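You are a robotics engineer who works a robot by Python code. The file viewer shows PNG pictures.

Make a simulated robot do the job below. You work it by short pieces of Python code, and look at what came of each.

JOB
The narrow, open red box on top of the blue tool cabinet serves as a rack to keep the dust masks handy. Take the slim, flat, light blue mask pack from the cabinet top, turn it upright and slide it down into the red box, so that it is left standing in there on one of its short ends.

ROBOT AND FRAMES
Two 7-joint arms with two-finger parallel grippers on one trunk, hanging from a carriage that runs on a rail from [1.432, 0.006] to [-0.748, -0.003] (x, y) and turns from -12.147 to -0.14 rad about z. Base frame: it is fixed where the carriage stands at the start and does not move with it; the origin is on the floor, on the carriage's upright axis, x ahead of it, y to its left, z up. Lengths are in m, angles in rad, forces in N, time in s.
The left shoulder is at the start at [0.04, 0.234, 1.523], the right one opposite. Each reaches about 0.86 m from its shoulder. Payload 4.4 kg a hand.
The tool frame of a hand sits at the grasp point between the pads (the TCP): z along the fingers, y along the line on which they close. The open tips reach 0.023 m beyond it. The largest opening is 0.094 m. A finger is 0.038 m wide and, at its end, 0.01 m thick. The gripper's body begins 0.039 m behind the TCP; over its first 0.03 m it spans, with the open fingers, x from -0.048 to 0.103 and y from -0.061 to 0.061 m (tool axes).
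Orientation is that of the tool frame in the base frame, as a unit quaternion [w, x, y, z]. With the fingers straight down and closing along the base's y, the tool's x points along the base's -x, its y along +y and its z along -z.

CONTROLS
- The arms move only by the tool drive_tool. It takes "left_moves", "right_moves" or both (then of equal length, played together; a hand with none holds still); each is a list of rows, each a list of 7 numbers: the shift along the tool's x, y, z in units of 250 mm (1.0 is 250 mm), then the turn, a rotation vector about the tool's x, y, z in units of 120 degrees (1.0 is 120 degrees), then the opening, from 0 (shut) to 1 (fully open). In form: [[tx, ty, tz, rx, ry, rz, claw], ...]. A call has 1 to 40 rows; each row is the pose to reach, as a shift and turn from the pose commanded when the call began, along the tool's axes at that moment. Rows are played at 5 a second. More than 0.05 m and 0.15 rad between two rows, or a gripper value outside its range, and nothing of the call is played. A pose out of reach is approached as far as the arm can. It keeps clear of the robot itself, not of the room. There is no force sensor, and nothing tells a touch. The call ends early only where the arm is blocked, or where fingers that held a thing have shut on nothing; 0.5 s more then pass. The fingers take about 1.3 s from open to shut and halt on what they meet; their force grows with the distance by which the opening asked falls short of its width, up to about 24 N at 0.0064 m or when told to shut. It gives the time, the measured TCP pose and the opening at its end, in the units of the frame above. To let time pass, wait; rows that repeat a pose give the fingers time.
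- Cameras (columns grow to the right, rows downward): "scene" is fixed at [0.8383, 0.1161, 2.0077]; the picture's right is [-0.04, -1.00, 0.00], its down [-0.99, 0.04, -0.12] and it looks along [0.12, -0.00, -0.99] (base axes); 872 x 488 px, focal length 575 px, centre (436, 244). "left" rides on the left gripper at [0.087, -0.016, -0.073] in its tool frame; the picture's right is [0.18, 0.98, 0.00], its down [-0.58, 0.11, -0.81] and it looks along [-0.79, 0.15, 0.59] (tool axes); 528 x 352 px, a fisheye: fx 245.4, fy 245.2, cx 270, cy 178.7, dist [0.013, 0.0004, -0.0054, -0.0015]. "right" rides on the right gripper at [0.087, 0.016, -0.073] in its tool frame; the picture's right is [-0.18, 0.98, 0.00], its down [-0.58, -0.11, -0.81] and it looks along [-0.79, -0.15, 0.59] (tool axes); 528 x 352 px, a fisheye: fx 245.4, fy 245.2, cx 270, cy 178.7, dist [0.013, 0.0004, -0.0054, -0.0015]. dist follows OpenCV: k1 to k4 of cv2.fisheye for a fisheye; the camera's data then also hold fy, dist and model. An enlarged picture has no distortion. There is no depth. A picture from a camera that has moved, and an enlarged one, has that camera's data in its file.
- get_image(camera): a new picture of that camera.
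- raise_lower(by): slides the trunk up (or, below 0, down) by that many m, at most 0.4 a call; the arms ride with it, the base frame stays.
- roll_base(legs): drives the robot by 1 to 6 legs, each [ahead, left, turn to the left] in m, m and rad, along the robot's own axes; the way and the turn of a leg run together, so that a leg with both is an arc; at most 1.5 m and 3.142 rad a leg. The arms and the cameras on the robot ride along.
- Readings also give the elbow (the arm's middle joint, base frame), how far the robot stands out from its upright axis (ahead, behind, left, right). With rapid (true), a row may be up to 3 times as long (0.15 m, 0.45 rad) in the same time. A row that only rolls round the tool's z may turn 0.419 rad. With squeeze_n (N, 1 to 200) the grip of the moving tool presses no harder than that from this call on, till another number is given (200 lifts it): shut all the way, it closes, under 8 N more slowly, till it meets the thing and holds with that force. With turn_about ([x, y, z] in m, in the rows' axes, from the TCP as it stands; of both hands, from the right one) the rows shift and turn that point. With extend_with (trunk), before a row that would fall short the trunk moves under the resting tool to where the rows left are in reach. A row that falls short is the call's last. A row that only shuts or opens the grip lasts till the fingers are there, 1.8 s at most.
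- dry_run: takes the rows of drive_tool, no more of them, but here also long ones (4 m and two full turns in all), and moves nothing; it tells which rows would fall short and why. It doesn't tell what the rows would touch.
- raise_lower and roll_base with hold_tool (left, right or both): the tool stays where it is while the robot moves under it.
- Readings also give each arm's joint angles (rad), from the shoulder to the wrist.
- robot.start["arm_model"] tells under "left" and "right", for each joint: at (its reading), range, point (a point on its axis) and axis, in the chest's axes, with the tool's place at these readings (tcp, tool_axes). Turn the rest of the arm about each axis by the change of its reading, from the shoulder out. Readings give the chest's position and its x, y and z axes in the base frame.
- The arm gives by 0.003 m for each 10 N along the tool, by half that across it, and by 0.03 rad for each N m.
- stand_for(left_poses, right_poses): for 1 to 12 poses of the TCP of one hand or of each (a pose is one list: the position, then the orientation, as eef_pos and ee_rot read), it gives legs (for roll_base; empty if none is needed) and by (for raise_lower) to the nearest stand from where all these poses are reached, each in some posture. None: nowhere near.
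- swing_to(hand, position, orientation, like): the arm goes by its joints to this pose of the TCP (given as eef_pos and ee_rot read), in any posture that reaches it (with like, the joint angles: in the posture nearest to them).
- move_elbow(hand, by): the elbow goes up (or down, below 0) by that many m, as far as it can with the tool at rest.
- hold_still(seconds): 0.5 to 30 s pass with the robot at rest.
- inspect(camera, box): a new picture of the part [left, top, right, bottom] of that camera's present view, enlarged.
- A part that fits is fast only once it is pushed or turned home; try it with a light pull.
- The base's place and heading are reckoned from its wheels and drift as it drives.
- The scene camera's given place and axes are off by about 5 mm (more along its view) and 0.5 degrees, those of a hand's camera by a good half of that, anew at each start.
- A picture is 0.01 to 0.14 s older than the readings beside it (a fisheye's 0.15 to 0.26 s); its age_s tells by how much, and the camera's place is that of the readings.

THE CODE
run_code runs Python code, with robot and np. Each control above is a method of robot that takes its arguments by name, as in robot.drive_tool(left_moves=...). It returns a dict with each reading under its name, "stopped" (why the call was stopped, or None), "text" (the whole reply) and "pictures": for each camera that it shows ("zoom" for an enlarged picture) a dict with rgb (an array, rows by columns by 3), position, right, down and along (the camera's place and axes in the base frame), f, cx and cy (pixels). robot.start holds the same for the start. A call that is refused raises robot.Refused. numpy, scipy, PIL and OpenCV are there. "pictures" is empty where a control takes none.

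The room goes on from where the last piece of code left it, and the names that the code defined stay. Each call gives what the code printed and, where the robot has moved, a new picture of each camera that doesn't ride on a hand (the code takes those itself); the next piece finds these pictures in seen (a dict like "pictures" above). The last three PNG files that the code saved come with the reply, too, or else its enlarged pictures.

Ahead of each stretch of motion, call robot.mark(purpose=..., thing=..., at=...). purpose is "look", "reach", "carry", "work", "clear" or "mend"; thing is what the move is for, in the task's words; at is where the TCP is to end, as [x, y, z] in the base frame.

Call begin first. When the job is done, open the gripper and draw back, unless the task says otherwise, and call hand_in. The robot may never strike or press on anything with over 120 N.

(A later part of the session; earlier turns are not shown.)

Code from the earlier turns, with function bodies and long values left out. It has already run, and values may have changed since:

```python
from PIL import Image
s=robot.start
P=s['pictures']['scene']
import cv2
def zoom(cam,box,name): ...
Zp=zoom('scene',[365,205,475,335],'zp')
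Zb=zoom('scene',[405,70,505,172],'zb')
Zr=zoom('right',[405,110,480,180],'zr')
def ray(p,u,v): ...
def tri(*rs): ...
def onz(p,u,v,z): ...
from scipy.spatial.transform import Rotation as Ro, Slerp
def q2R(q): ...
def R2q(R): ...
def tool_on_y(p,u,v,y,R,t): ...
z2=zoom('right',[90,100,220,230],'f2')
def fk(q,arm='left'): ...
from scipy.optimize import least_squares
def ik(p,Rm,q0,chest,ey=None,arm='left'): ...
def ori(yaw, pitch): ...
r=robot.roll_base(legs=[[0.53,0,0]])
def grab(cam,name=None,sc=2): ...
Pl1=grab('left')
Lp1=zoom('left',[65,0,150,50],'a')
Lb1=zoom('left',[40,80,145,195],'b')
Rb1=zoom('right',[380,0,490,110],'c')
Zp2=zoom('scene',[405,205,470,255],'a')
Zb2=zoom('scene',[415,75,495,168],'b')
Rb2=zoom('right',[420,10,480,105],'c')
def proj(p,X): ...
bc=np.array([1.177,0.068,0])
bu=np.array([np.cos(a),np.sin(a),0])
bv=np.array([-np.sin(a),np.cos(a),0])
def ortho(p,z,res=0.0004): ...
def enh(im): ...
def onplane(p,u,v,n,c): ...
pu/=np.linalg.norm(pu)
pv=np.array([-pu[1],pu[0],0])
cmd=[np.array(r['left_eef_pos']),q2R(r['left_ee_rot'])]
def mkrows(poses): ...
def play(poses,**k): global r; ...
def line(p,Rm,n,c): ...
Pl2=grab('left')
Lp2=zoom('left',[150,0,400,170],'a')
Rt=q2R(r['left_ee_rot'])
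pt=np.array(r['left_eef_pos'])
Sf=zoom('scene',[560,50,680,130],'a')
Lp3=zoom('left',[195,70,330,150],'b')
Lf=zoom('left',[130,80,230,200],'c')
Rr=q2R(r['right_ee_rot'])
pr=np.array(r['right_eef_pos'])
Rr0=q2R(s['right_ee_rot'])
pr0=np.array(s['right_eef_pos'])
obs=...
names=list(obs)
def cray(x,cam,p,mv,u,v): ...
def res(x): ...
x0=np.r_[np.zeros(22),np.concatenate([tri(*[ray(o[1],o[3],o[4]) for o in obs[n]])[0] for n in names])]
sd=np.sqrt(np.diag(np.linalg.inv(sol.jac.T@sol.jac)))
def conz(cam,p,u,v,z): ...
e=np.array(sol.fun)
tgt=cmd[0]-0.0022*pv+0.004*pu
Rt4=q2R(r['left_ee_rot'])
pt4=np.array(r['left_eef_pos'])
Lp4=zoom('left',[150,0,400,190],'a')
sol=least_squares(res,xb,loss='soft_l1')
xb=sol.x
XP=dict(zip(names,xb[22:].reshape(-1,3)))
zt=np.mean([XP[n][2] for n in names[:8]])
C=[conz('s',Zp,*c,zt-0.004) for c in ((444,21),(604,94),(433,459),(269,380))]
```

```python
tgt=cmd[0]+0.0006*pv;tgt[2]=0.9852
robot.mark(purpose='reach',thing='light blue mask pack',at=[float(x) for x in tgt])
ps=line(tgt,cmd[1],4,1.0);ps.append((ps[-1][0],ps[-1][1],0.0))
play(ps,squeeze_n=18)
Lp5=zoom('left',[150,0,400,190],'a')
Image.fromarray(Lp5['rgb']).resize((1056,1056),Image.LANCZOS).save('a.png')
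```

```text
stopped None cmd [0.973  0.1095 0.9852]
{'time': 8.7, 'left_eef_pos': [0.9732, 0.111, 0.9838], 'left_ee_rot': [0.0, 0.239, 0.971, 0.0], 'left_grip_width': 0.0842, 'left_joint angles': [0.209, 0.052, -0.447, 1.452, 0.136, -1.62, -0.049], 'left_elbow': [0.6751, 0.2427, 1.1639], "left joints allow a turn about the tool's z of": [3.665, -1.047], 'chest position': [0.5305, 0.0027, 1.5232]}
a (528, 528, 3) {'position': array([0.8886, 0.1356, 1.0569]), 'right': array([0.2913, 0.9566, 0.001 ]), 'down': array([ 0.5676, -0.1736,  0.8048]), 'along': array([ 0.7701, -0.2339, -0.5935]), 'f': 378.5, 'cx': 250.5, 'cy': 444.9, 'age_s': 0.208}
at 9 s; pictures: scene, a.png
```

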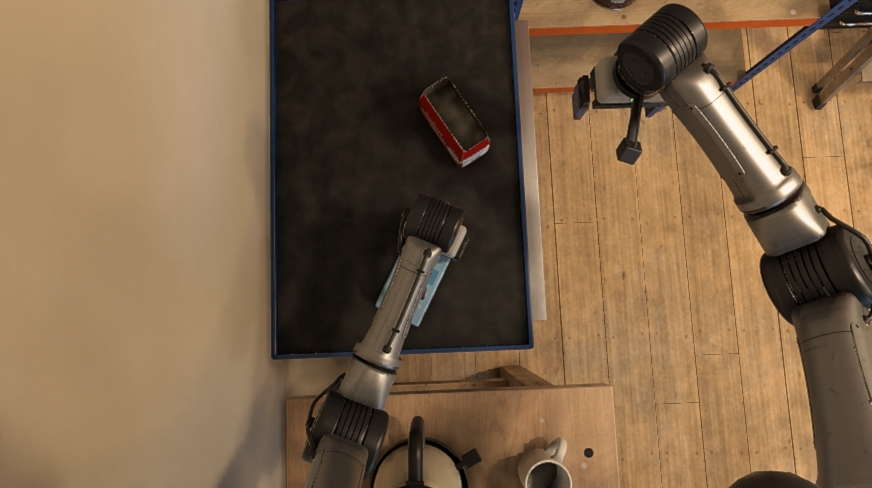

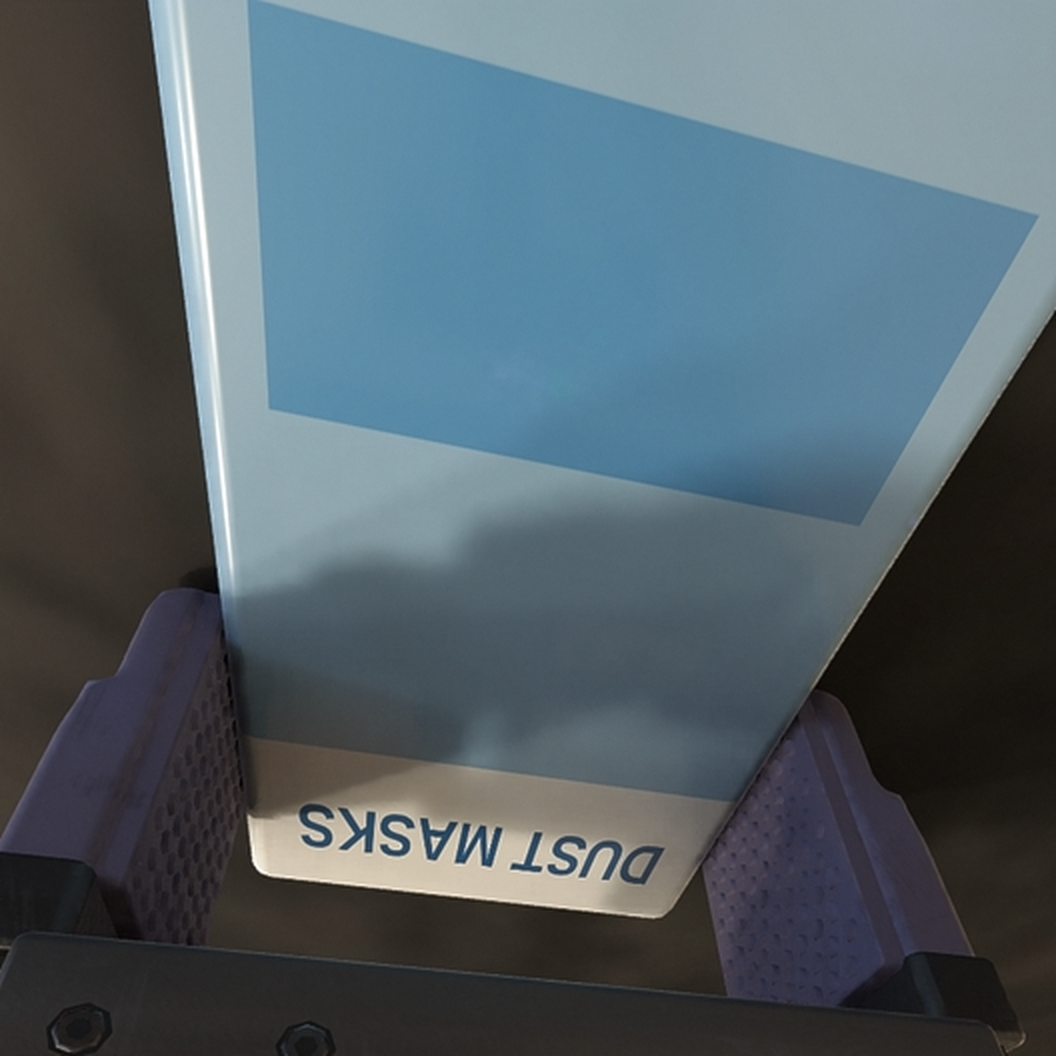

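```python
Rt5=q2R(r['left_ee_rot']);pt5=np.array(r['left_eef_pos'])
for z in (0.968,0.970,0.9727):
    a_=[conz('l',Lp5,c[0]/2,c[1]/2,z) for c in ((247,-1),(1039,215),(859,526),(269,408),(645,885))]
    print(z,np.array([np.linalg.norm(a_[i]-a_[(i+1)%4]) for i in range(4)]),Rt5.T@(np.mean(a_[:4],0)-pt5),Rt5.T@(a_[4]-pt5))
print([np.linalg.norm(XP[f'r{i}']-XP[f'r{(i+1)%4}']) for i in range(4)])
for c,y in (((205,500),-.0428),((910,540),.0428),((219,596),-.0425),((812,693),.0425)):
    o,d=cray(xb,'l',Lp5,1,c[0]/2,c[1]/2);o=Rt5.T@(o-pt5);d=Rt5.T@d;print(o+d*(y-o[1])/d[1])
# rim outline
for c in ((568,225),(760,495),(950,775),(825,60),(1020,340),(1205,605),(1050,770),(1130,722),(650,95)):
    X=conz('s',Zb2,c[0]/2,c[1]/2,1.041);print(c,round((X-bc)@bu,4),round((X-bc)@bv,4))
from scipy.interpolate import PchipInterpolator as PC
foot=np.array([0.153,0,0.0185])
Rf=ori(-58.4,90);pf=bc+np.array([0,0,1.066])-Rf@foot;print(pf)
p0=cmd[0]
T=[0,3,8,13,18,22]
W=np.array([[*p0,-27.5,0],[p0[0],p0[1],1.025,-27.5,0],[1.005,0.108,1.135,-37,27],[1.075,0.102,1.215,-49,58],[1.148,0.089,1.232,-57,84],[*pf,-58.4,90]])
f=PC([-1]+T+[23],np.vstack([W[0],W,W[-1]]))
carry=[(f(i)[:3],ori(*f(i)[3:]),0.0) for i in range(1,23)]
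pp,RR=cmd
for p,Rm,c in carry:
    print(p,p+Rm@foot,round(np.linalg.norm(p-pp),3),round(Ro.from_matrix(RR.T@Rm).magnitude(),3));pp,RR=p,Rm
print(robot.dry_run(left_moves=[[float(x) for x in w] for w in mkrows(carry)])['text'])
```

```text
0.968 [0.071  0.0298 0.0709 0.0295] [ 0.0619 -0.0008  0.0158] [-0.0279  0.0339  0.0158]
0.97 [0.0694 0.0292 0.0693 0.0289] [ 0.0625 -0.0011  0.0138] [-0.0254  0.0328  0.0138]
0.9727 [0.0674 0.0283 0.0672 0.028 ] [ 0.0632 -0.0017  0.0111] [-0.0221  0.0313  0.0111]
[np.float64(0.06783672715295433), np.float64(0.02799304637800942), np.float64(0.06797833755220192), np.float64(0.02795490666951547)]
[ 0.0378 -0.0428  0.0112]
[0.0464 0.0428 0.0169]
[ 0.0255 -0.0425  0.0114]
[0.0224 0.0425 0.0161]
(568, 225) 0.0534 0.0235
(760, 495) -0.0018 0.0225
(950, 775) -0.0576 0.0227
(825, 60) 0.0537 -0.0271
(1020, 340) -0.0034 -0.0273
(1205, 605) -0.0568 -0.0275
(1050, 770) -0.0658 0.0088
(1130, 722) -0.0663 -0.0065
(650, 95) 0.0645 0.0001
[1.1673 0.0838 1.219 ]
[0.973  0.1095 0.9919] [0.8373 0.1802 0.9734] 0.007 0.0
[0.973  0.1095 1.0075] [0.8373 0.1802 0.989 ] 0.016 0.0
[0.973  0.1095 1.025 ] [0.8373 0.1802 1.0065] 0.018 0.0
[0.9749 0.1094 1.0439] [0.8406 0.1813 1.0203] 0.019 0.035
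[0.98   0.1092 1.0665] [0.8501 0.1837 1.0302] 0.023 0.09
[0.9874 0.1089 1.0907] [0.8649 0.1858 1.0374] 0.025 0.122
[0.996  0.1085 1.1143] [0.8835 0.1863 1.0434] 0.025 0.132
[1.005 0.108 1.135] [0.9028 0.185  1.0491] 0.023 0.121
[1.0156 0.1073 1.1543] [0.9241 0.1822 1.0554] 0.022 0.112
[1.0291 0.1063 1.1738] [0.9497 0.1774 1.0625] 0.024 0.119
[1.0443 0.1051 1.1917] [0.9775 0.1704 1.0691] 0.023 0.121
[1.06   0.1036 1.2061] [1.0057 0.1616 1.074 ] 0.021 0.118
[1.075 0.102 1.215] [1.0321 0.1513 1.0754] 0.018 0.11
[1.0906 0.0999 1.2204] [1.0588 0.1391 1.0748] 0.017 0.11
[1.1076 0.0971 1.225 ] [1.0867 0.1247 1.0748] 0.018 0.113
[1.124  0.094  1.2287] [1.1129 0.1098 1.0758] 0.017 0.106
[1.1381 0.0912 1.2311] [1.1346 0.0965 1.0771] 0.015 0.088
[1.148 0.089 1.232] [1.1493 0.087  1.0779] 0.01 0.059
[1.155  0.0872 1.23  ] [1.1595 0.0801 1.0761] 0.008 0.04
[1.1612 0.0855 1.2255] [1.1684 0.074  1.072 ] 0.008 0.034
[1.1656 0.0843 1.221 ] [1.1746 0.0697 1.0679] 0.006 0.024
[1.1673 0.0838 1.219 ] [1.177 0.068 1.066] 0.003 0.009
every row is in reach
at 9 s; pictures: scene
```

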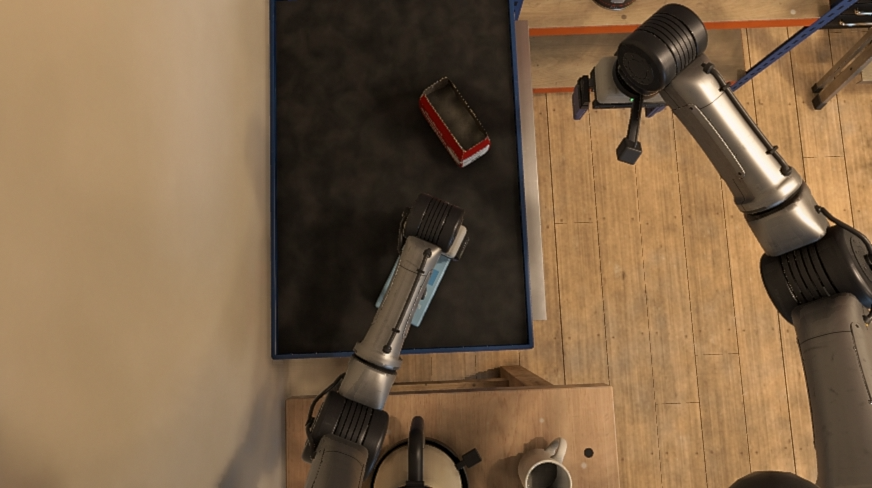

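```python
robot.mark(purpose='carry',thing='light blue mask pack, upright over the red box',at=[float(x) for x in pf])
play(carry)
Pr6=grab('right')
Lp6=zoom('left',[150,0,400,190],'a')
Image.fromarray(Lp6['rgb']).resize((1056,1056),Image.LANCZOS).save('a.png')
S6=zoom('scene',[380,20,520,180],'b')
```

```text
stopped stopped in row 11 (left hand): the held thing left the tool; the commanded pose is now the measured one cmd [1.1673 0.0838 1.219 ]
{'time': 11.2, 'left_eef_pos': [1.0344, 0.1055, 1.1797], 'left_ee_rot': [0.329, 0.342, 0.87, -0.131], 'left_grip_width': 0.0563, 'left_joint angles': [0.211, 0.145, -0.298, 1.941, 0.475, -1.408, -0.319], 'left_elbow': [0.6763, 0.2844, 1.1646], "left joints allow a turn about the tool's z of": [4.887, -1.047], 'chest position': [0.5305, 0.0027, 1.5229]}
a (528, 528, 3) {'position': array([0.941 , 0.1701, 1.1757]), 'right': array([ 0.566 ,  0.8153, -0.1221]), 'down': array([0.003 , 0.1461, 0.9892]), 'along': array([ 0.8244, -0.5603,  0.0803]), 'f': 378.5, 'cx': 250.5, 'cy': 444.9, 'age_s': 0.228}
b (488, 872, 3) {'position': array([0.8383, 0.1161, 2.0077]), 'right': array([-0.0372, -0.9993,  0.    ]), 'down': array([-0.9926,  0.037 , -0.1158]), 'along': array([ 0.1157, -0.0043, -0.9933]), 'f': 1754.9, 'cx': 393.3, 'cy': 683.2, 'age_s': 0.069}
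at 13 s; pictures: scene, right.png, a.png, b.png
```

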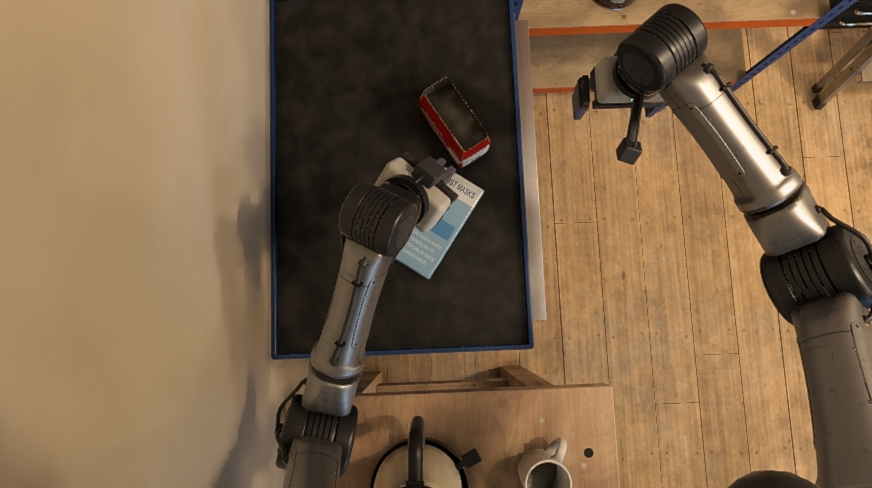

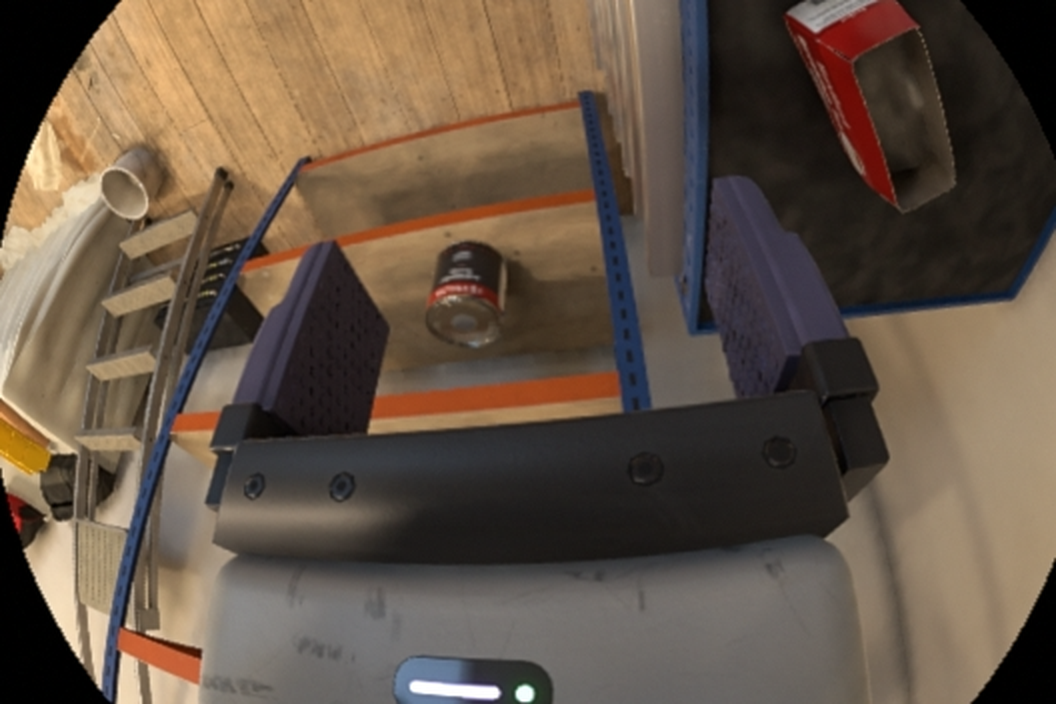

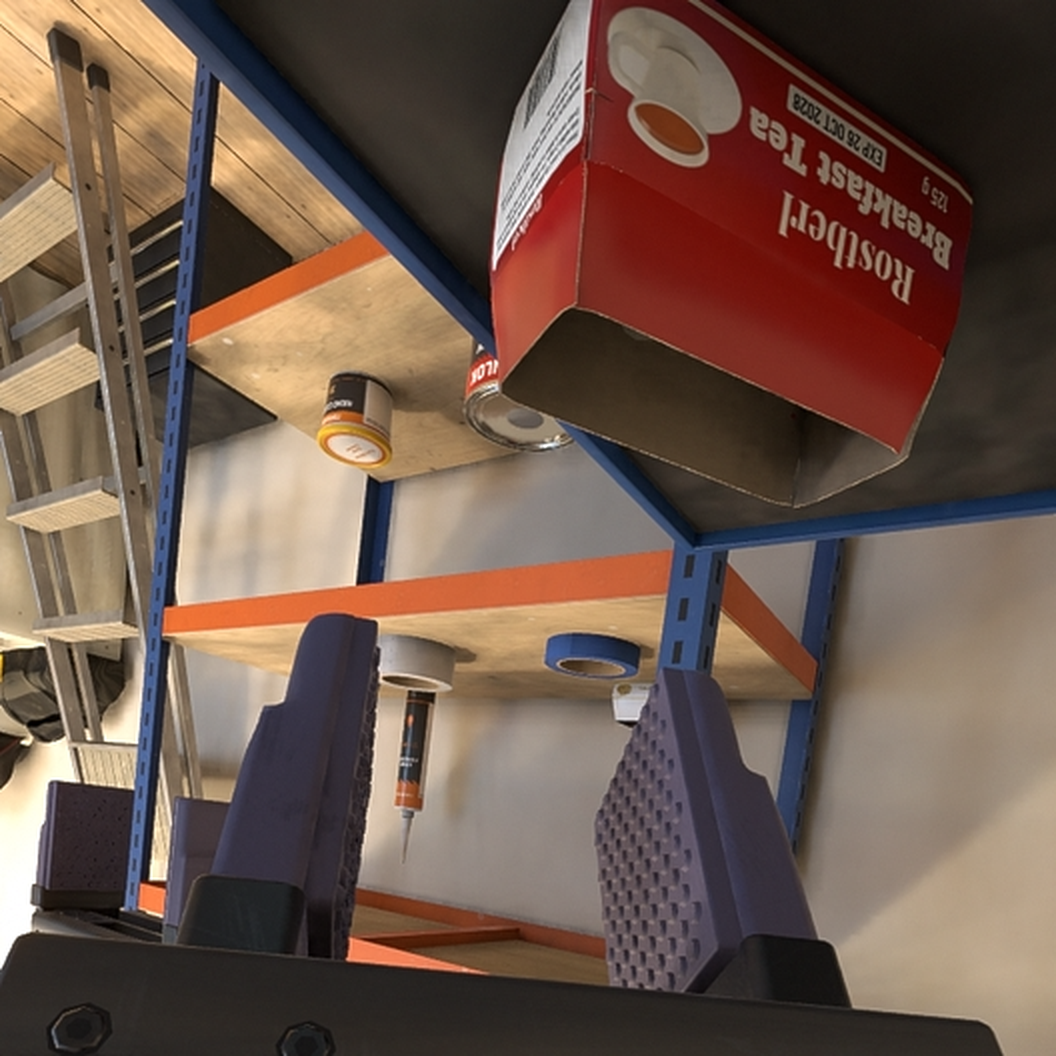

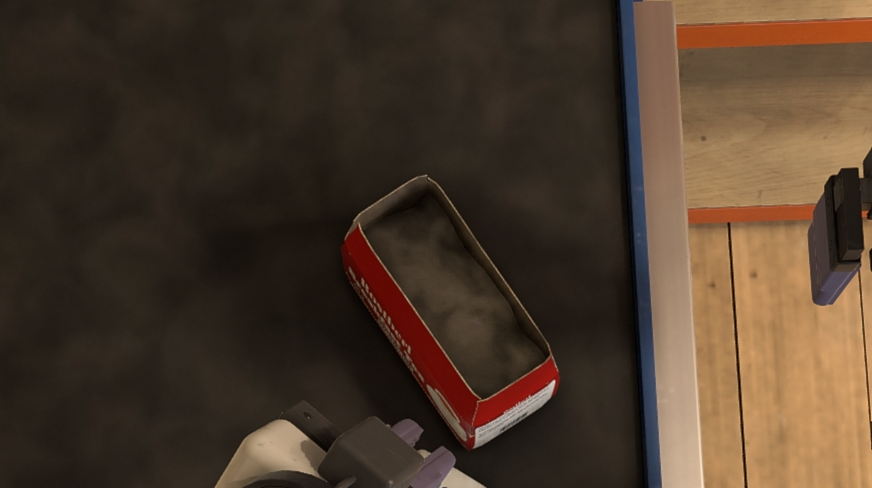

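```python
print(r['text'])
cmd=[np.array(r['left_eef_pos']),q2R(r['left_ee_rot'])]
S7=zoom('scene',[390,150,500,285],'a')
im=(255*(S7['rgb']/255.)**0.7).astype(np.uint8);Image.fromarray(im).resize((1744,976),Image.LANCZOS).save('a.png')
Pl7=grab('left')
im=(255*(Lp5['rgb']/255.)**0.5).astype(np.uint8)[250:470];Image.fromarray(im).resize((1584,660),Image.LANCZOS).save('b.png')
```

```text
time: 11.2
left_eef_pos: [1.0344, 0.1055, 1.1797]
left_ee_rot: [0.329, 0.342, 0.87, -0.131]
left_grip_width: 0.0563
left_joint angles: [0.211, 0.145, -0.298, 1.941, 0.475, -1.408, -0.319]
left_elbow: [0.6763, 0.2844, 1.1646]
right_eef_pos: [1.1317, -0.1548, 1.2035]
right_ee_rot: [0.0, -0.001, 1.0, 0.0]
right_grip_width: 0.0943
right_joint angles: [0.904, 0.36, -0.859, 1.349, 0.855, -1.785, 0.679]
right_elbow: [0.864, -0.3407, 1.3195]
left joints allow a turn about the tool's z of: [4.887, -1.047]
trunk travel left (down, up): [-0.659, 0.111]
robot x, y, heading: [0.5289, 0.0033, 0.001]
stands out: [0.655, 0.094, 0.343, 0.428]
chest position: [0.5305, 0.0027, 1.5229]
chest axes: [[1.0, 0.0023, 0.0], [-0.0023, 1.0, 0.0002], [0.0, -0.0002, 1.0]]
stopped in row 11 (left hand): the held thing left the tool; the commanded pose is now the measured one
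a (488, 872, 3) {'position': array([0.8383, 0.1161, 2.0077]), 'right': array([-0.0372, -0.9993,  0.    ]), 'down': array([-0.9926,  0.037 , -0.1158]), 'along': array([ 0.1157, -0.0043, -0.9933]), 'f': 2079.9, 'cx': 403.5, 'cy': 339.8, 'age_s': 0.103}
at 13 s; pictures: a.png, left.png, b.png
```

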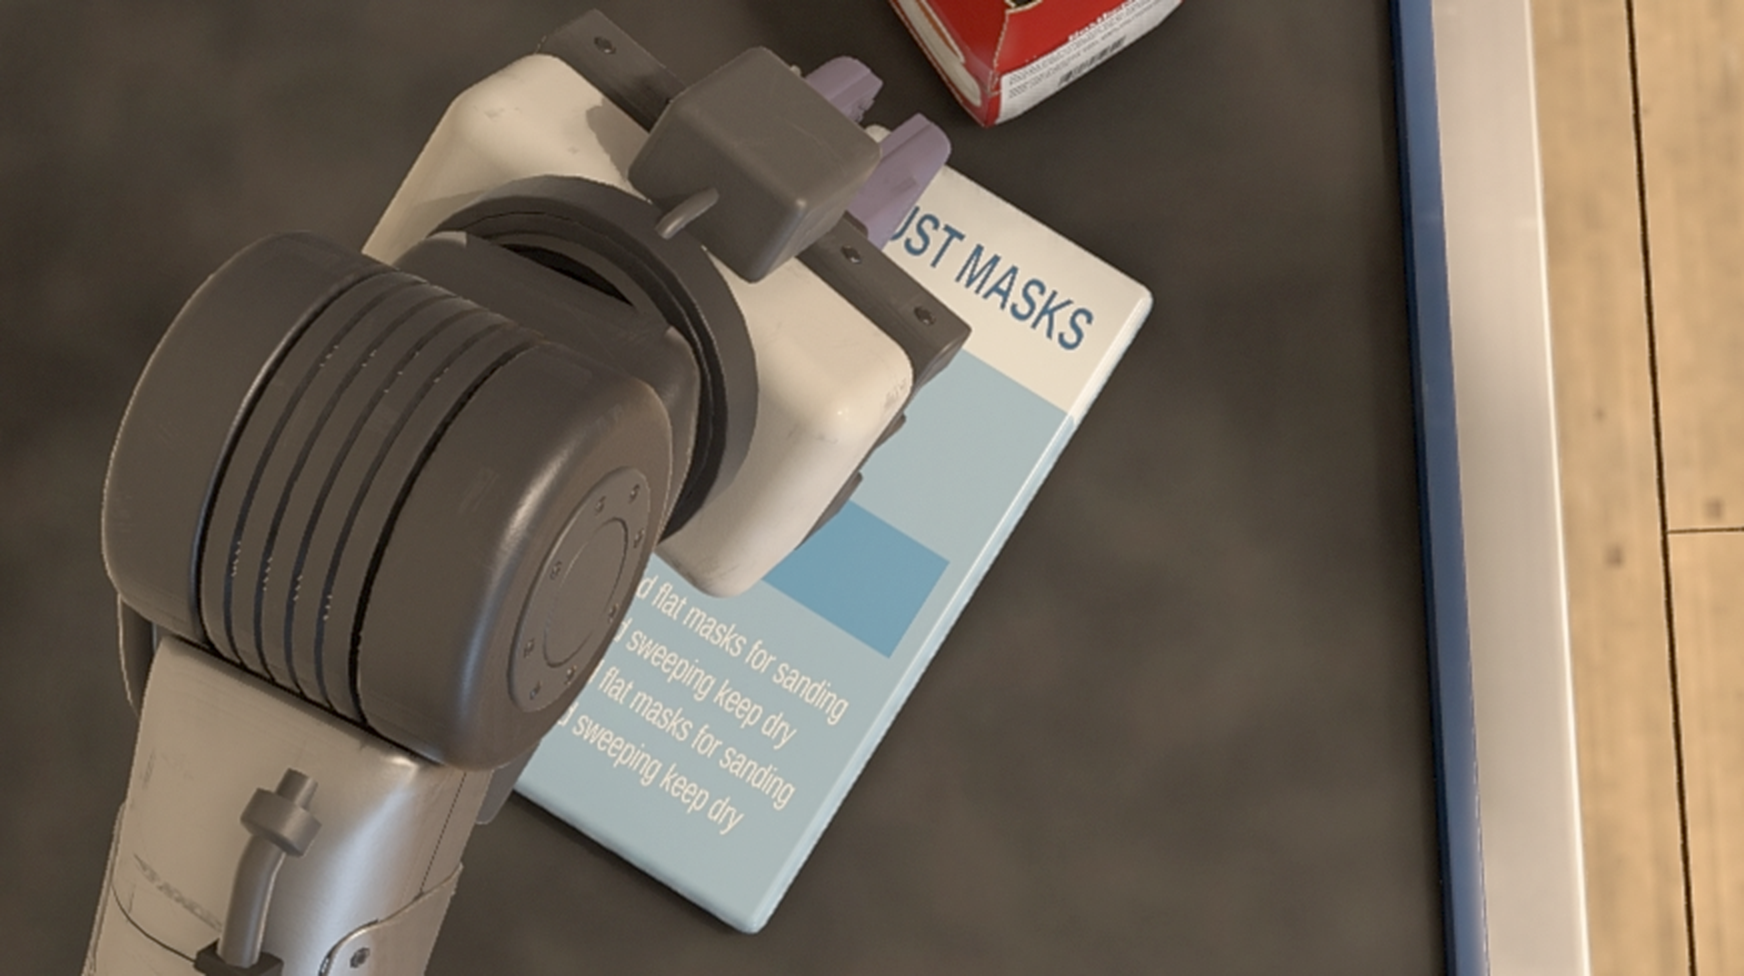

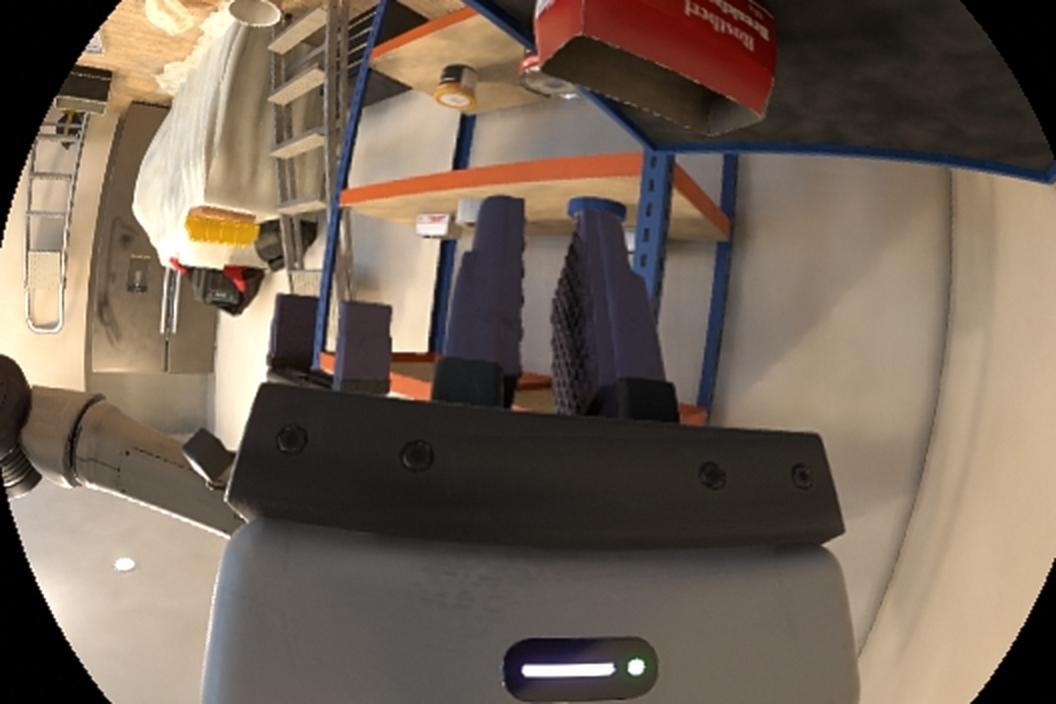

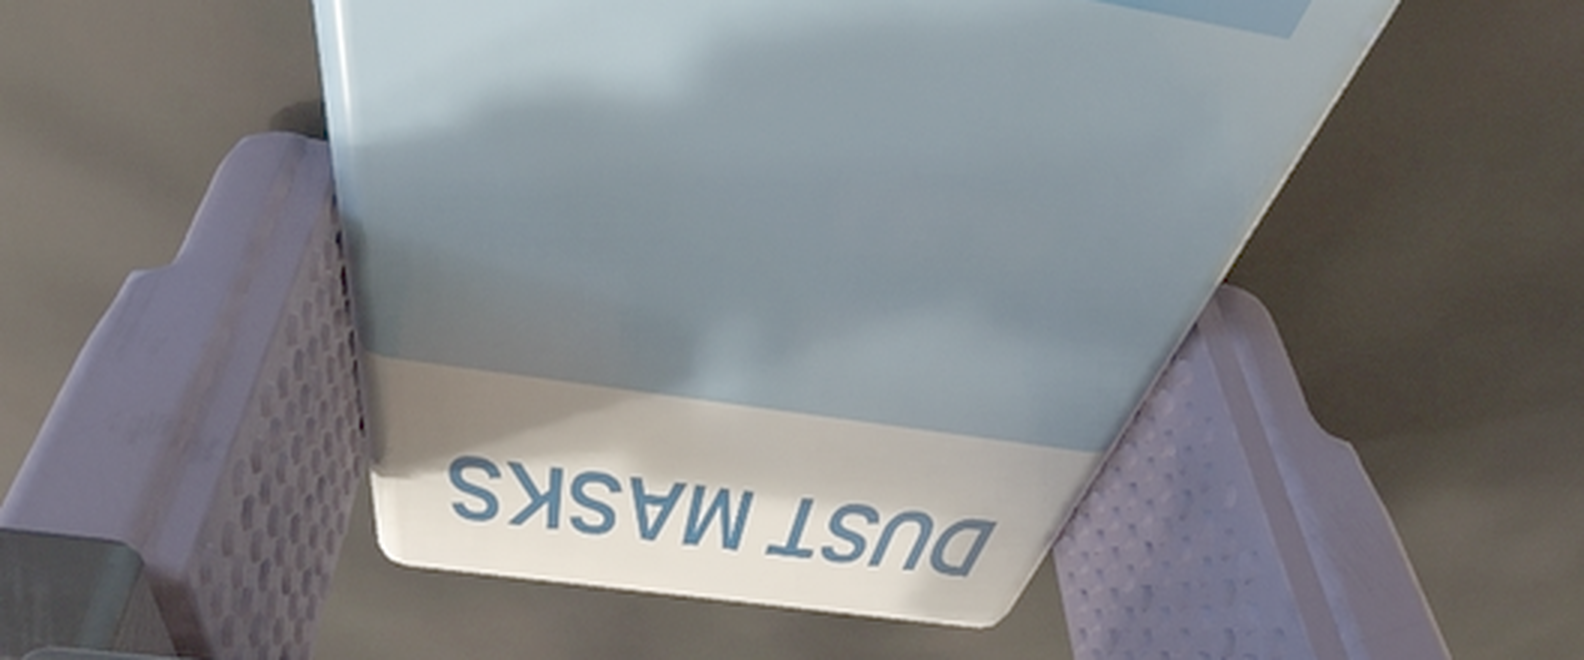

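```python
def cpic(cam,p):
    i='slr'.index(cam)*6;M=np.array([p['right'],p['down'],p['along']]).T;q=dict(p)
    q['position']=np.array(p['position'])+M@xb[i:i+3];M2=M@Ro.from_rotvec(xb[i+3:i+6]).as_matrix()
    q['right'],q['down'],q['along']=M2.T;return q
def orth(p,z,xr,yr,res=0.001):
    X,Y=np.meshgrid(np.arange(*xr,res),np.arange(*yr,res));m=proj(p,np.stack([X,Y,np.full_like(X,z)],-1)).astype(np.float32)
    g=np.log(cv2.remap(p['rgb'].astype(np.float32).mean(2),m[...,0],m[...,1],cv2.INTER_LINEAR)+3)
    return cv2.GaussianBlur(g,(0,0),1.5)-cv2.GaussianBlur(g,(0,0),6)
for nm,p1,p2,xr,yr in (('l1-l2',cpic('l',Pl1),cpic('l',Pl2),(1.02,1.10),(0.18,0.30)),('l1-s',cpic('l',Pl1),cpic('s',P),(1.02,1.14),(0.18,0.33)),('l2-s',cpic('l',Pl2),cpic('s',P),(1.0,1.08),(0.19,0.30)),('l2-s b',cpic('l',Pl2),cpic('s',Zp),(0.88,0.95),(-0.02,0.06)),('l2-s c',cpic('l',Pl2),cpic('s',P),(1.03,1.09),(0.04,0.11))):
    zs=np.arange(0.945,0.975,0.001);sc=[np.corrcoef(orth(p1,z,xr,yr).ravel(),orth(p2,z,xr,yr).ravel())[0,1] for z in zs]
    print(nm,zs[np.argmax(sc)],max(sc))
N=[conz('s',S7,c[0]/2,c[1]/2,0.969) for c in ((1157,294),(757,940))]
pu2=N[0]-N[1];print(np.linalg.norm(pu2));pu2/=np.linalg.norm(pu2);pv2=np.array([-pu2[1],pu2[0],0]);yaw2=np.degrees(np.arctan2(pu2[1],pu2[0]))
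pc2=(N[0]+N[1])/2+pv2*0.0425;print(yaw2,pc2)
a_=[conz('s',S7,c[0]/2,c[1]/2,zt) for c in ((950,562),(890,658))];print((a_[0]+a_[1])/2+pv2*0.034+pu2*0.005)
for n,c in (('NL',(575,307)),('NR',(500,385)),('FR',(794,507)),('FL',(908,457))):print(n,proj(cpic('l',Lp6),XP[n])*2,c)
for c in ((700,0),(950,165),(972,195)):
    print(onplane(cpic('l',Lp6),c[0]/2,c[1]/2,bv,bc+bv*0.029))
```

```text
l1-l2 0.96 0.3769579300951714
l1-s 0.958 0.8413417052274387
l2-s 0.959 0.5281638537688502
l2-s b 0.962 0.21304087804359617
l2-s c 0.959 0.7550153065529043
0.1897484512447015
-33.57114408654458 [1.0025 0.104  0.969 ]
[1.0028 0.1039 0.9727]
NL [572.0424 307.5055] (575, 307)
NR [497.3095 392.0266] (500, 385)
FR [790.2573 511.0676] (794, 507)
FL [905.352  459.3598] (908, 457)
[-0.0404  0.029   0.96  ]
[0.056  0.029  0.9566]
[0.0675 0.029  0.9603]
at 13 s; pictures: none, as the robot has not moved
```

```python
def play(poses,**k):
    global r
    r=robot.drive_tool(left_moves=[[float(x) for x in w] for w in mkrows(poses)],**k)
    if r['stopped']: cmd[0],cmd[1]=np.array(r['left_eef_pos']),q2R(r['left_ee_rot'])
    else: cmd[0],cmd[1]=poses[-1][0].copy(),poses[-1][1].copy()
    print('stopped',r['stopped'],'cmd',cmd[0],np.round(R2q(cmd[1]),3));print({k:r[k] for k in r if k.startswith('left') or k in('time','chest position')})
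    return r
g2=pc2+pu2*0.014
robot.mark(purpose='mend',thing='light blue mask pack, grip again after it slipped',at=[float(g2[0]),float(g2[1]),0.9815])
play(line([g2[0],g2[1],1.005],ori(yaw2,0),11,1.0),squeeze_n=200)
def wrist(name='a'):
    Z=robot.inspect(camera='left',box=[150,0,400,190])['pictures']['zoom']
    Image.fromarray((255*(Z['rgb']/255.)**0.7).astype(np.uint8)).resize((1056,1056),Image.LANCZOS).save(name+'.png')
    return Z,q2R(r['left_ee_rot']),np.array(r['left_eef_pos'])
Lp8,Rt8,pt8=wrist()
```

```text
stopped None cmd [1.0142 0.0963 1.005 ] [ 0.     0.289  0.957 -0.   ]
{'time': 15.2, 'left_eef_pos': [1.0144, 0.0958, 1.0036], 'left_ee_rot': [-0.002, 0.288, 0.958, 0.001], 'left_grip_width': 0.0936, 'left_joint angles': [0.335, 0.035, -0.485, 1.347, 0.183, -1.634, -0.124], 'left_elbow': [0.7181, 0.2391, 1.1775], "left joints allow a turn about the tool's z of": [3.491, -1.047], 'chest position': [0.5301, 0.0021, 1.5228]}
at 15 s; pictures: scene, a.png
```

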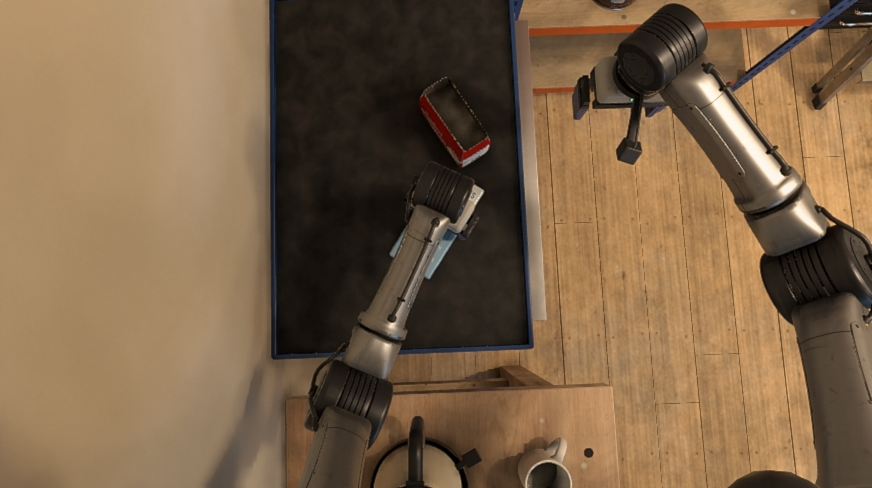

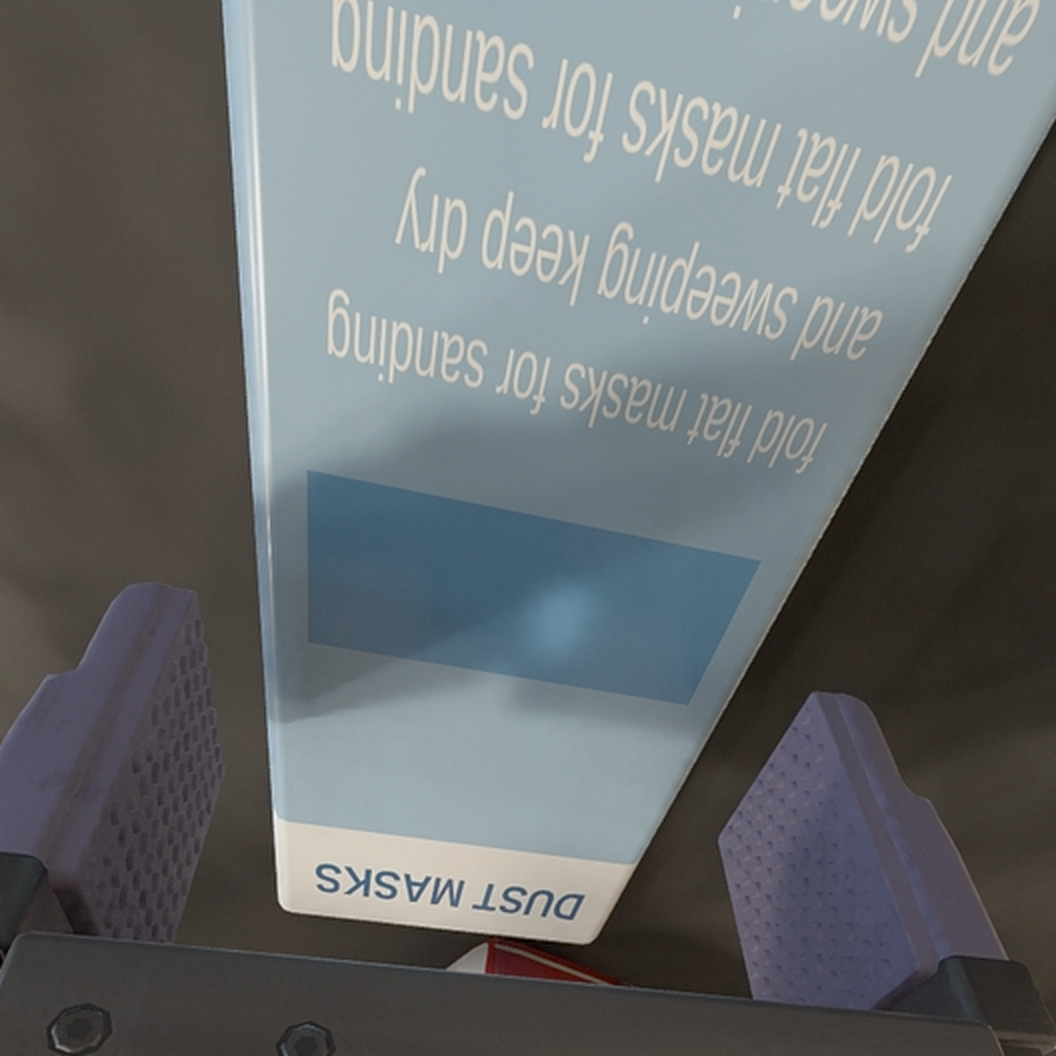

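```python
a_=[conz('l',Lp8,c[0]/2,c[1]/2,zt) for c in ((307,469),(761,561),(688,705),(308,641))]
print([Rt8.T@(x-pt8) for x in a_])
off=(Rt8.T@(np.mean(a_,0)-pt8))[1];print(off)
assert abs(off)<0.003
tgt=cmd[0]+(off-0.0008)*pv2;tgt[2]=0.9815
ps=line(tgt,cmd[1],4,1.0);ps.append(ps[-1]);ps.append((ps[-1][0],ps[-1][1],0.0))
play(ps)
Lp9,Rt9,pt9=wrist('a')
if r['left_grip_width']>0.078 and not r['stopped']:
    robot.mark(purpose='carry',thing='light blue mask pack, upright over the red box',at=[1.167,0.084,1.175])
    play(line(cmd[0]+[0,0,0.03],cmd[1],4,0.0))
    Lp10,Rt10,pt10=wrist('b')
```

```text
[array([ 0.035 , -0.0345,  0.031 ]), array([0.034 , 0.0321, 0.031 ]), array([0.0063, 0.0317, 0.0309]), array([ 0.0075, -0.0347,  0.0309])]
-0.0013409061135620437
stopped None cmd [1.013  0.0945 0.9815] [ 0.     0.289  0.957 -0.   ]
{'time': 17.4, 'left_eef_pos': [1.0138, 0.0939, 0.9839], 'left_ee_rot': [0.0, 0.289, 0.957, -0.001], 'left_grip_width': 0.0841, 'left_joint angles': [0.332, 0.028, -0.49, 1.285, 0.176, -1.566, -0.127], 'left_elbow': [0.7155, 0.2298, 1.1764], "left joints allow a turn about the tool's z of": [3.491, -1.047], 'chest position': [0.5302, 0.002, 1.5228]}
stopped None cmd [1.013  0.0945 1.0115] [ 0.     0.289  0.957 -0.   ]
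{'time': 18.6, 'left_eef_pos': [1.0136, 0.0945, 1.0119], 'left_ee_rot': [0.0, 0.288, 0.958, -0.001], 'left_grip_width': 0.0841, 'left_joint angles': [0.332, 0.037, -0.485, 1.375, 0.183, -1.655, -0.117], 'left_elbow': [0.7178, 0.2363, 1.1767], "left joints allow a turn about the tool's z of": [3.491, -1.047], 'chest position': [0.53, 0.0021, 1.5228]}
at 19 s; pictures: scene, a.png, b.png
```

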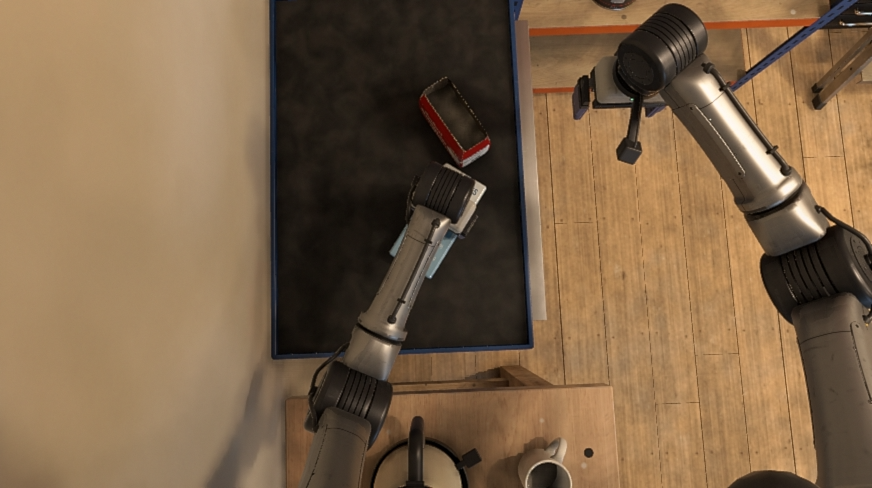

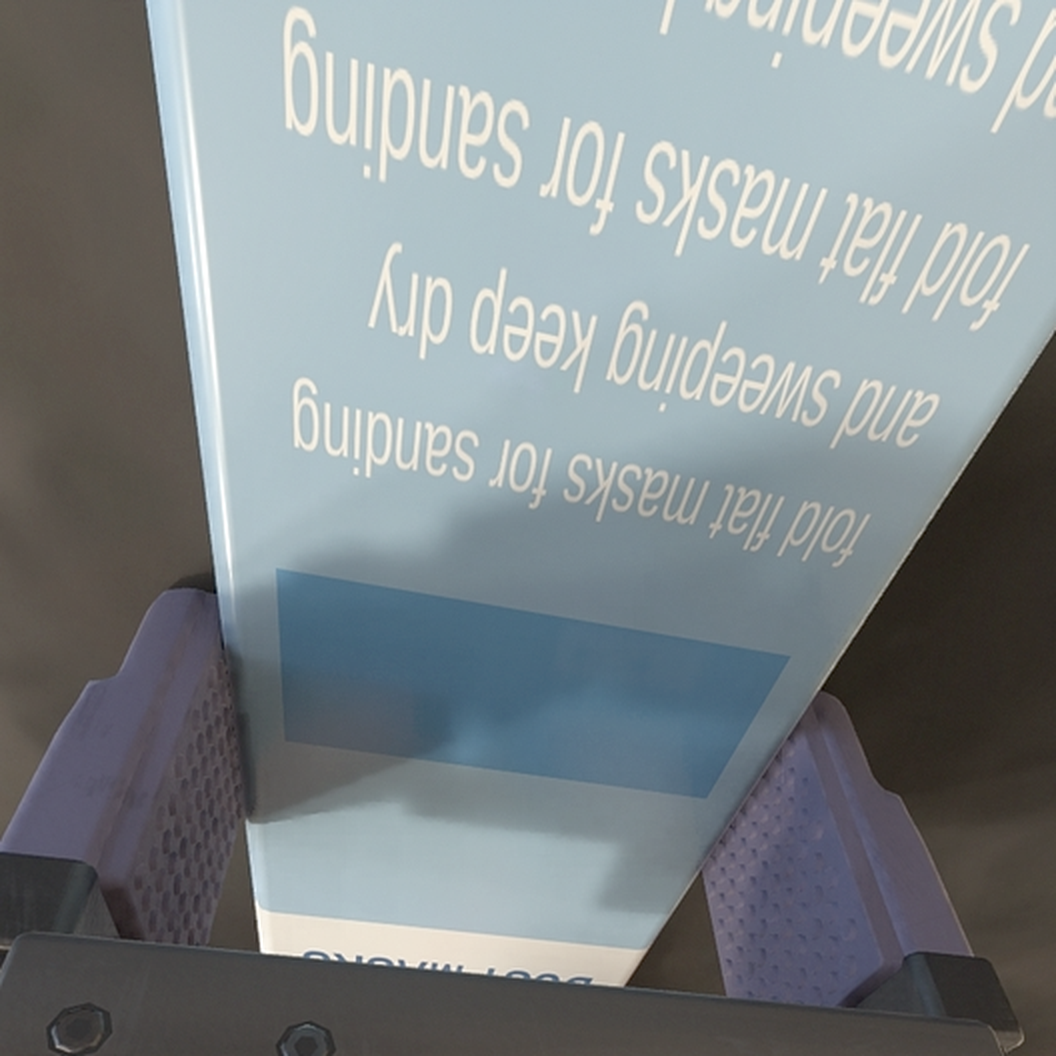

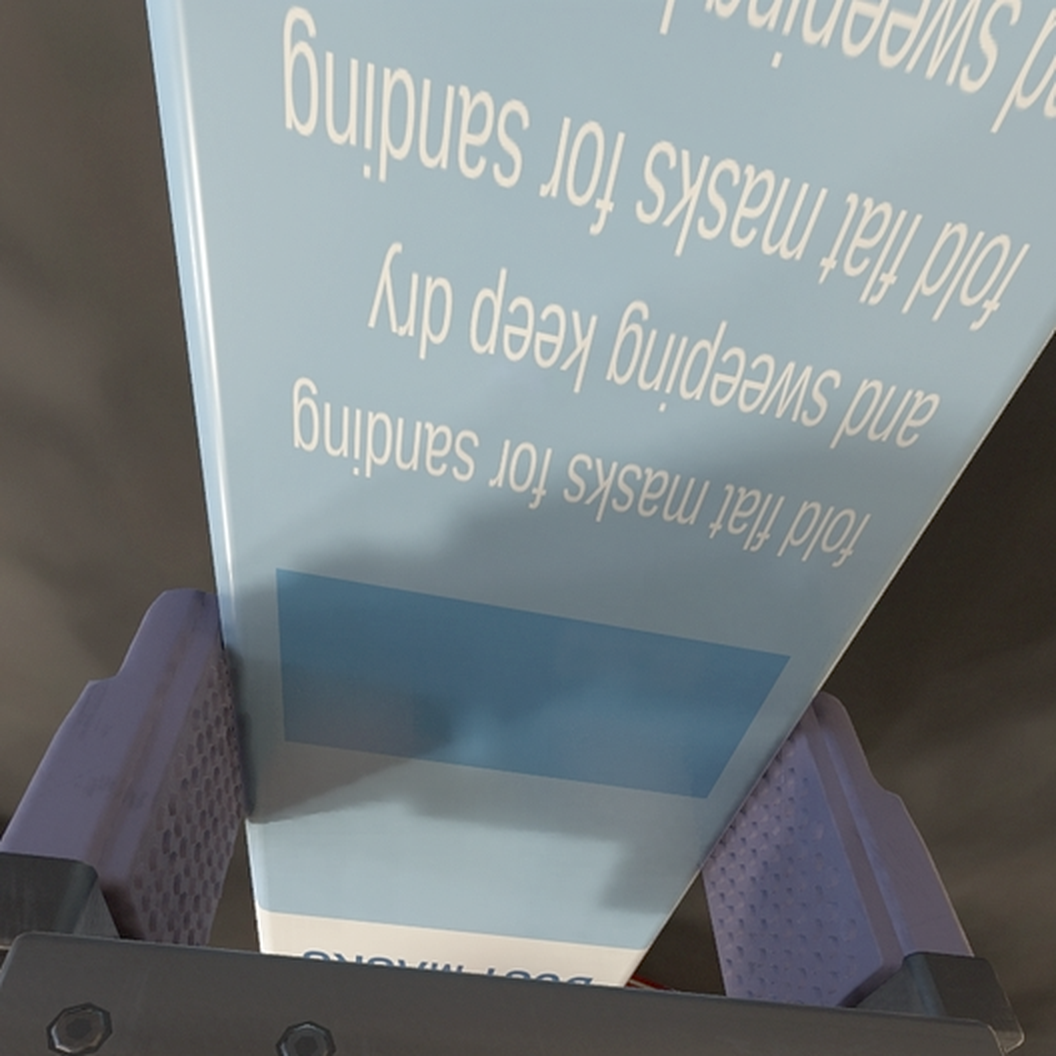

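```python
Zc=cpic('s',Zb)
def prof(u,z,vs):
    X=bc+u*bu+vs[:,None]*bv+[0,0,z];m=proj(Zc,X).astype(np.float32)
    return cv2.remap(cv2.GaussianBlur(Zb['rgb'].astype(np.float32).mean(2),(0,0),2),m[None,:,0],m[None,:,1],cv2.INTER_LINEAR)[0]
vs=np.arange(0.036,0.08,0.002);print(dict(zip(vs.round(3).tolist(),np.mean([prof(u,0.96,vs) for u in np.arange(0,0.07,0.005)],0).round(1).tolist())))
vs=np.arange(-0.02,0.018,0.002);print(vs)
for u in np.arange(-0.04,0.06,0.01):print(round(u,2),prof(u,0.982,vs).round())
foot=np.array([0.111,0,0.017])
Rf=ori(-58.4,86);pf=bc-0.001*bu-0.006*bv+np.array([0,0,1.058])-Rf@foot;print(pf)
p0=cmd[0]
T=[0,4,9,14,18,22]
W=np.array([[*p0,yaw2,0],[p0[0],p0[1],1.075,yaw2,3],[1.045,0.094,1.15,-42,32],[1.105,0.088,1.188,-51,62],[1.155,0.08,1.188,-57,81],[*pf,-58.4,86]])
f=PC([-1]+T+[23],np.vstack([W[0],W,W[-1]]))
carry=[(f(i)[:3],ori(*f(i)[3:]),0.0) for i in range(1,23)]
pp,RR=cmd
for p,Rm,c in carry:
    print(p,p+Rm@foot,p+Rm@[-0.08,0,0.024],round(np.linalg.norm(p-pp),3),round(Ro.from_matrix(RR.T@Rm).magnitude(),3));pp,RR=p,Rm
print(robot.dry_run(left_moves=[[float(x) for x in w] for w in mkrows(carry+[(pf-[0,0,0.09],Rf,0.0)])])['text'])
_=wrist('a')
```

```text
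{0.036: 14.300000190734863, 0.038: 16.0, 0.04: 16.899999618530273, 0.042: 17.299999237060547, 0.044: 17.700000762939453, 0.046: 18.100000381469727, 0.048: 18.600000381469727, 0.05: 18.799999237060547, 0.052: 19.200000762939453, 0.054: 19.600000381469727, 0.056: 19.899999618530273, 0.058: 20.5, 0.06: 21.5, 0.062: 23.700000762939453, 0.064: 27.399999618530273, 0.066: 31.399999618530273, 0.068: 34.29999923706055, 0.07: 35.900001525878906, 0.072: 36.400001525878906, 0.074: 36.5, 0.076: 36.400001525878906, 0.078: 36.099998474121094}
[-0.02  -0.018 -0.016 -0.014 -0.012 -0.01  -0.008 -0.006 -0.004 -0.002
 -0.     0.002  0.004  0.006  0.008  0.01   0.012  0.014  0.016]
-0.04 [52. 45. 47. 56. 68. 69. 60. 53. 53. 56. 58. 60. 61. 63. 64. 75. 83. 40.
 40.]
-0.03 [ 42.  43.  45.  47.  58.  86. 108. 113. 116. 115. 118. 120. 121. 123.
 123. 129. 101.  42.  41.]
-0.02 [ 49.  56.  63.  67.  81. 106. 118. 123. 123. 120. 120. 119. 120. 120.
 118. 121. 103.  42.  42.]
-0.01 [ 64.  65.  68.  76.  97. 115. 120. 119. 120. 119. 121. 121. 124. 125.
 126. 130. 106.  42.  41.]
0.0 [ 63.  63.  66.  72.  79.  96. 105. 106. 108. 111. 115. 119. 121. 125.
 129. 130. 109.  42.  41.]
0.01 [ 62.  66.  75.  83. 100. 118. 130. 132. 130. 128. 128. 130. 134. 133.
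 132. 134. 116.  43.  41.]
0.02 [ 56.  61.  68.  78. 100. 118. 126. 129. 128. 123. 120. 116. 122. 130.
 131. 135. 117.  43.  41.]
0.03 [ 47.  50.  58.  73. 104. 128. 135. 136. 135. 132. 131. 130. 133. 137.
 140. 141. 125.  43.  40.]
0.04 [ 45.  52.  64.  86. 112. 125. 125. 123. 122. 121. 123. 123. 117. 110.
 102.  96. 110.  45.  40.]
0.05 [ 47.  49.  55.  79. 103. 109. 109. 109. 111. 112. 115. 117. 110. 100.
  90.  85. 103.  48.  40.]
[1.1745 0.0702 1.1699]
[1.013  0.0945 1.0185] [0.9206 0.1558 1.0011] [1.0797 0.0502 0.9948] 0.007 0.004
[1.013  0.0945 1.0355] [0.9207 0.1557 1.0169] [1.0799 0.0501 1.0127] 0.017 0.011
[1.013  0.0945 1.0564] [0.921  0.1556 1.0359] [1.0802 0.0499 1.0349] 0.021 0.017
[1.013  0.0945 1.075 ] [0.9214 0.1553 1.0522] [1.0806 0.0496 1.0552] 0.019 0.021
[1.015  0.0945 1.0911] [0.9251 0.1555 1.0628] [1.0829 0.0484 1.0754] 0.016 0.052
[1.0202 0.0944 1.1077] [0.9346 0.156  1.0692] [1.0878 0.0459 1.0998] 0.017 0.098
[1.0277 0.0943 1.1237] [0.9485 0.1557 1.073 ] [1.0937 0.0432 1.1259] 0.018 0.125
[1.0363 0.0942 1.1382] [0.9651 0.1539 1.0752] [1.0996 0.0411 1.1509] 0.017 0.132
[1.045 0.094 1.15 ] [0.9817 0.151  1.0768] [1.1049 0.0401 1.172 ] 0.015 0.12
[1.0546 0.0935 1.1604] [0.9991 0.1467 1.0786] [1.1108 0.0397 1.1908] 0.014 0.11
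[1.0663 0.0925 1.1706] [1.019  0.1408 1.081 ] [1.118  0.0396 1.2093] 0.016 0.113
[1.0791 0.0911 1.1795] [1.0402 0.1335 1.083 ] [1.126  0.0399 1.2259] 0.016 0.113
[1.0923 0.0896 1.1857] [1.0615 0.1253 1.0838] [1.1341 0.0409 1.2391] 0.015 0.109
[1.105 0.088 1.188] [1.0817 0.1168 1.082 ] [1.142  0.0423 1.2474] 0.013 0.101
[1.1184 0.0863 1.188 ] [1.1023 0.1075 1.0789] [1.1503 0.0444 1.2528] 0.013 0.102
[1.1326 0.0843 1.188 ] [1.1234 0.0973 1.0768] [1.1594 0.0468 1.2576] 0.014 0.102
[1.1455 0.0822 1.188 ] [1.1418 0.0877 1.0759] [1.168  0.0488 1.2612] 0.013 0.087
[1.155 0.08  1.188] [1.1547 0.0805 1.0757] [1.1747 0.0496 1.2633] 0.01 0.056
[1.162  0.0772 1.1852] [1.1637 0.0746 1.0729] [1.1801 0.0488 1.2616] 0.008 0.034
[1.1682 0.074  1.179 ] [1.1716 0.0687 1.0668] [1.185  0.0472 1.2563] 0.009 0.029
[1.1727 0.0713 1.1727] [1.1772 0.0642 1.0608] [1.1885 0.0457 1.2507] 0.008 0.02
[1.1745 0.0702 1.1699] [1.1793 0.0624 1.058 ] [1.1899 0.0451 1.248 ] 0.003 0.007
every row is in reach
at 19 s; pictures: scene, a.png
```

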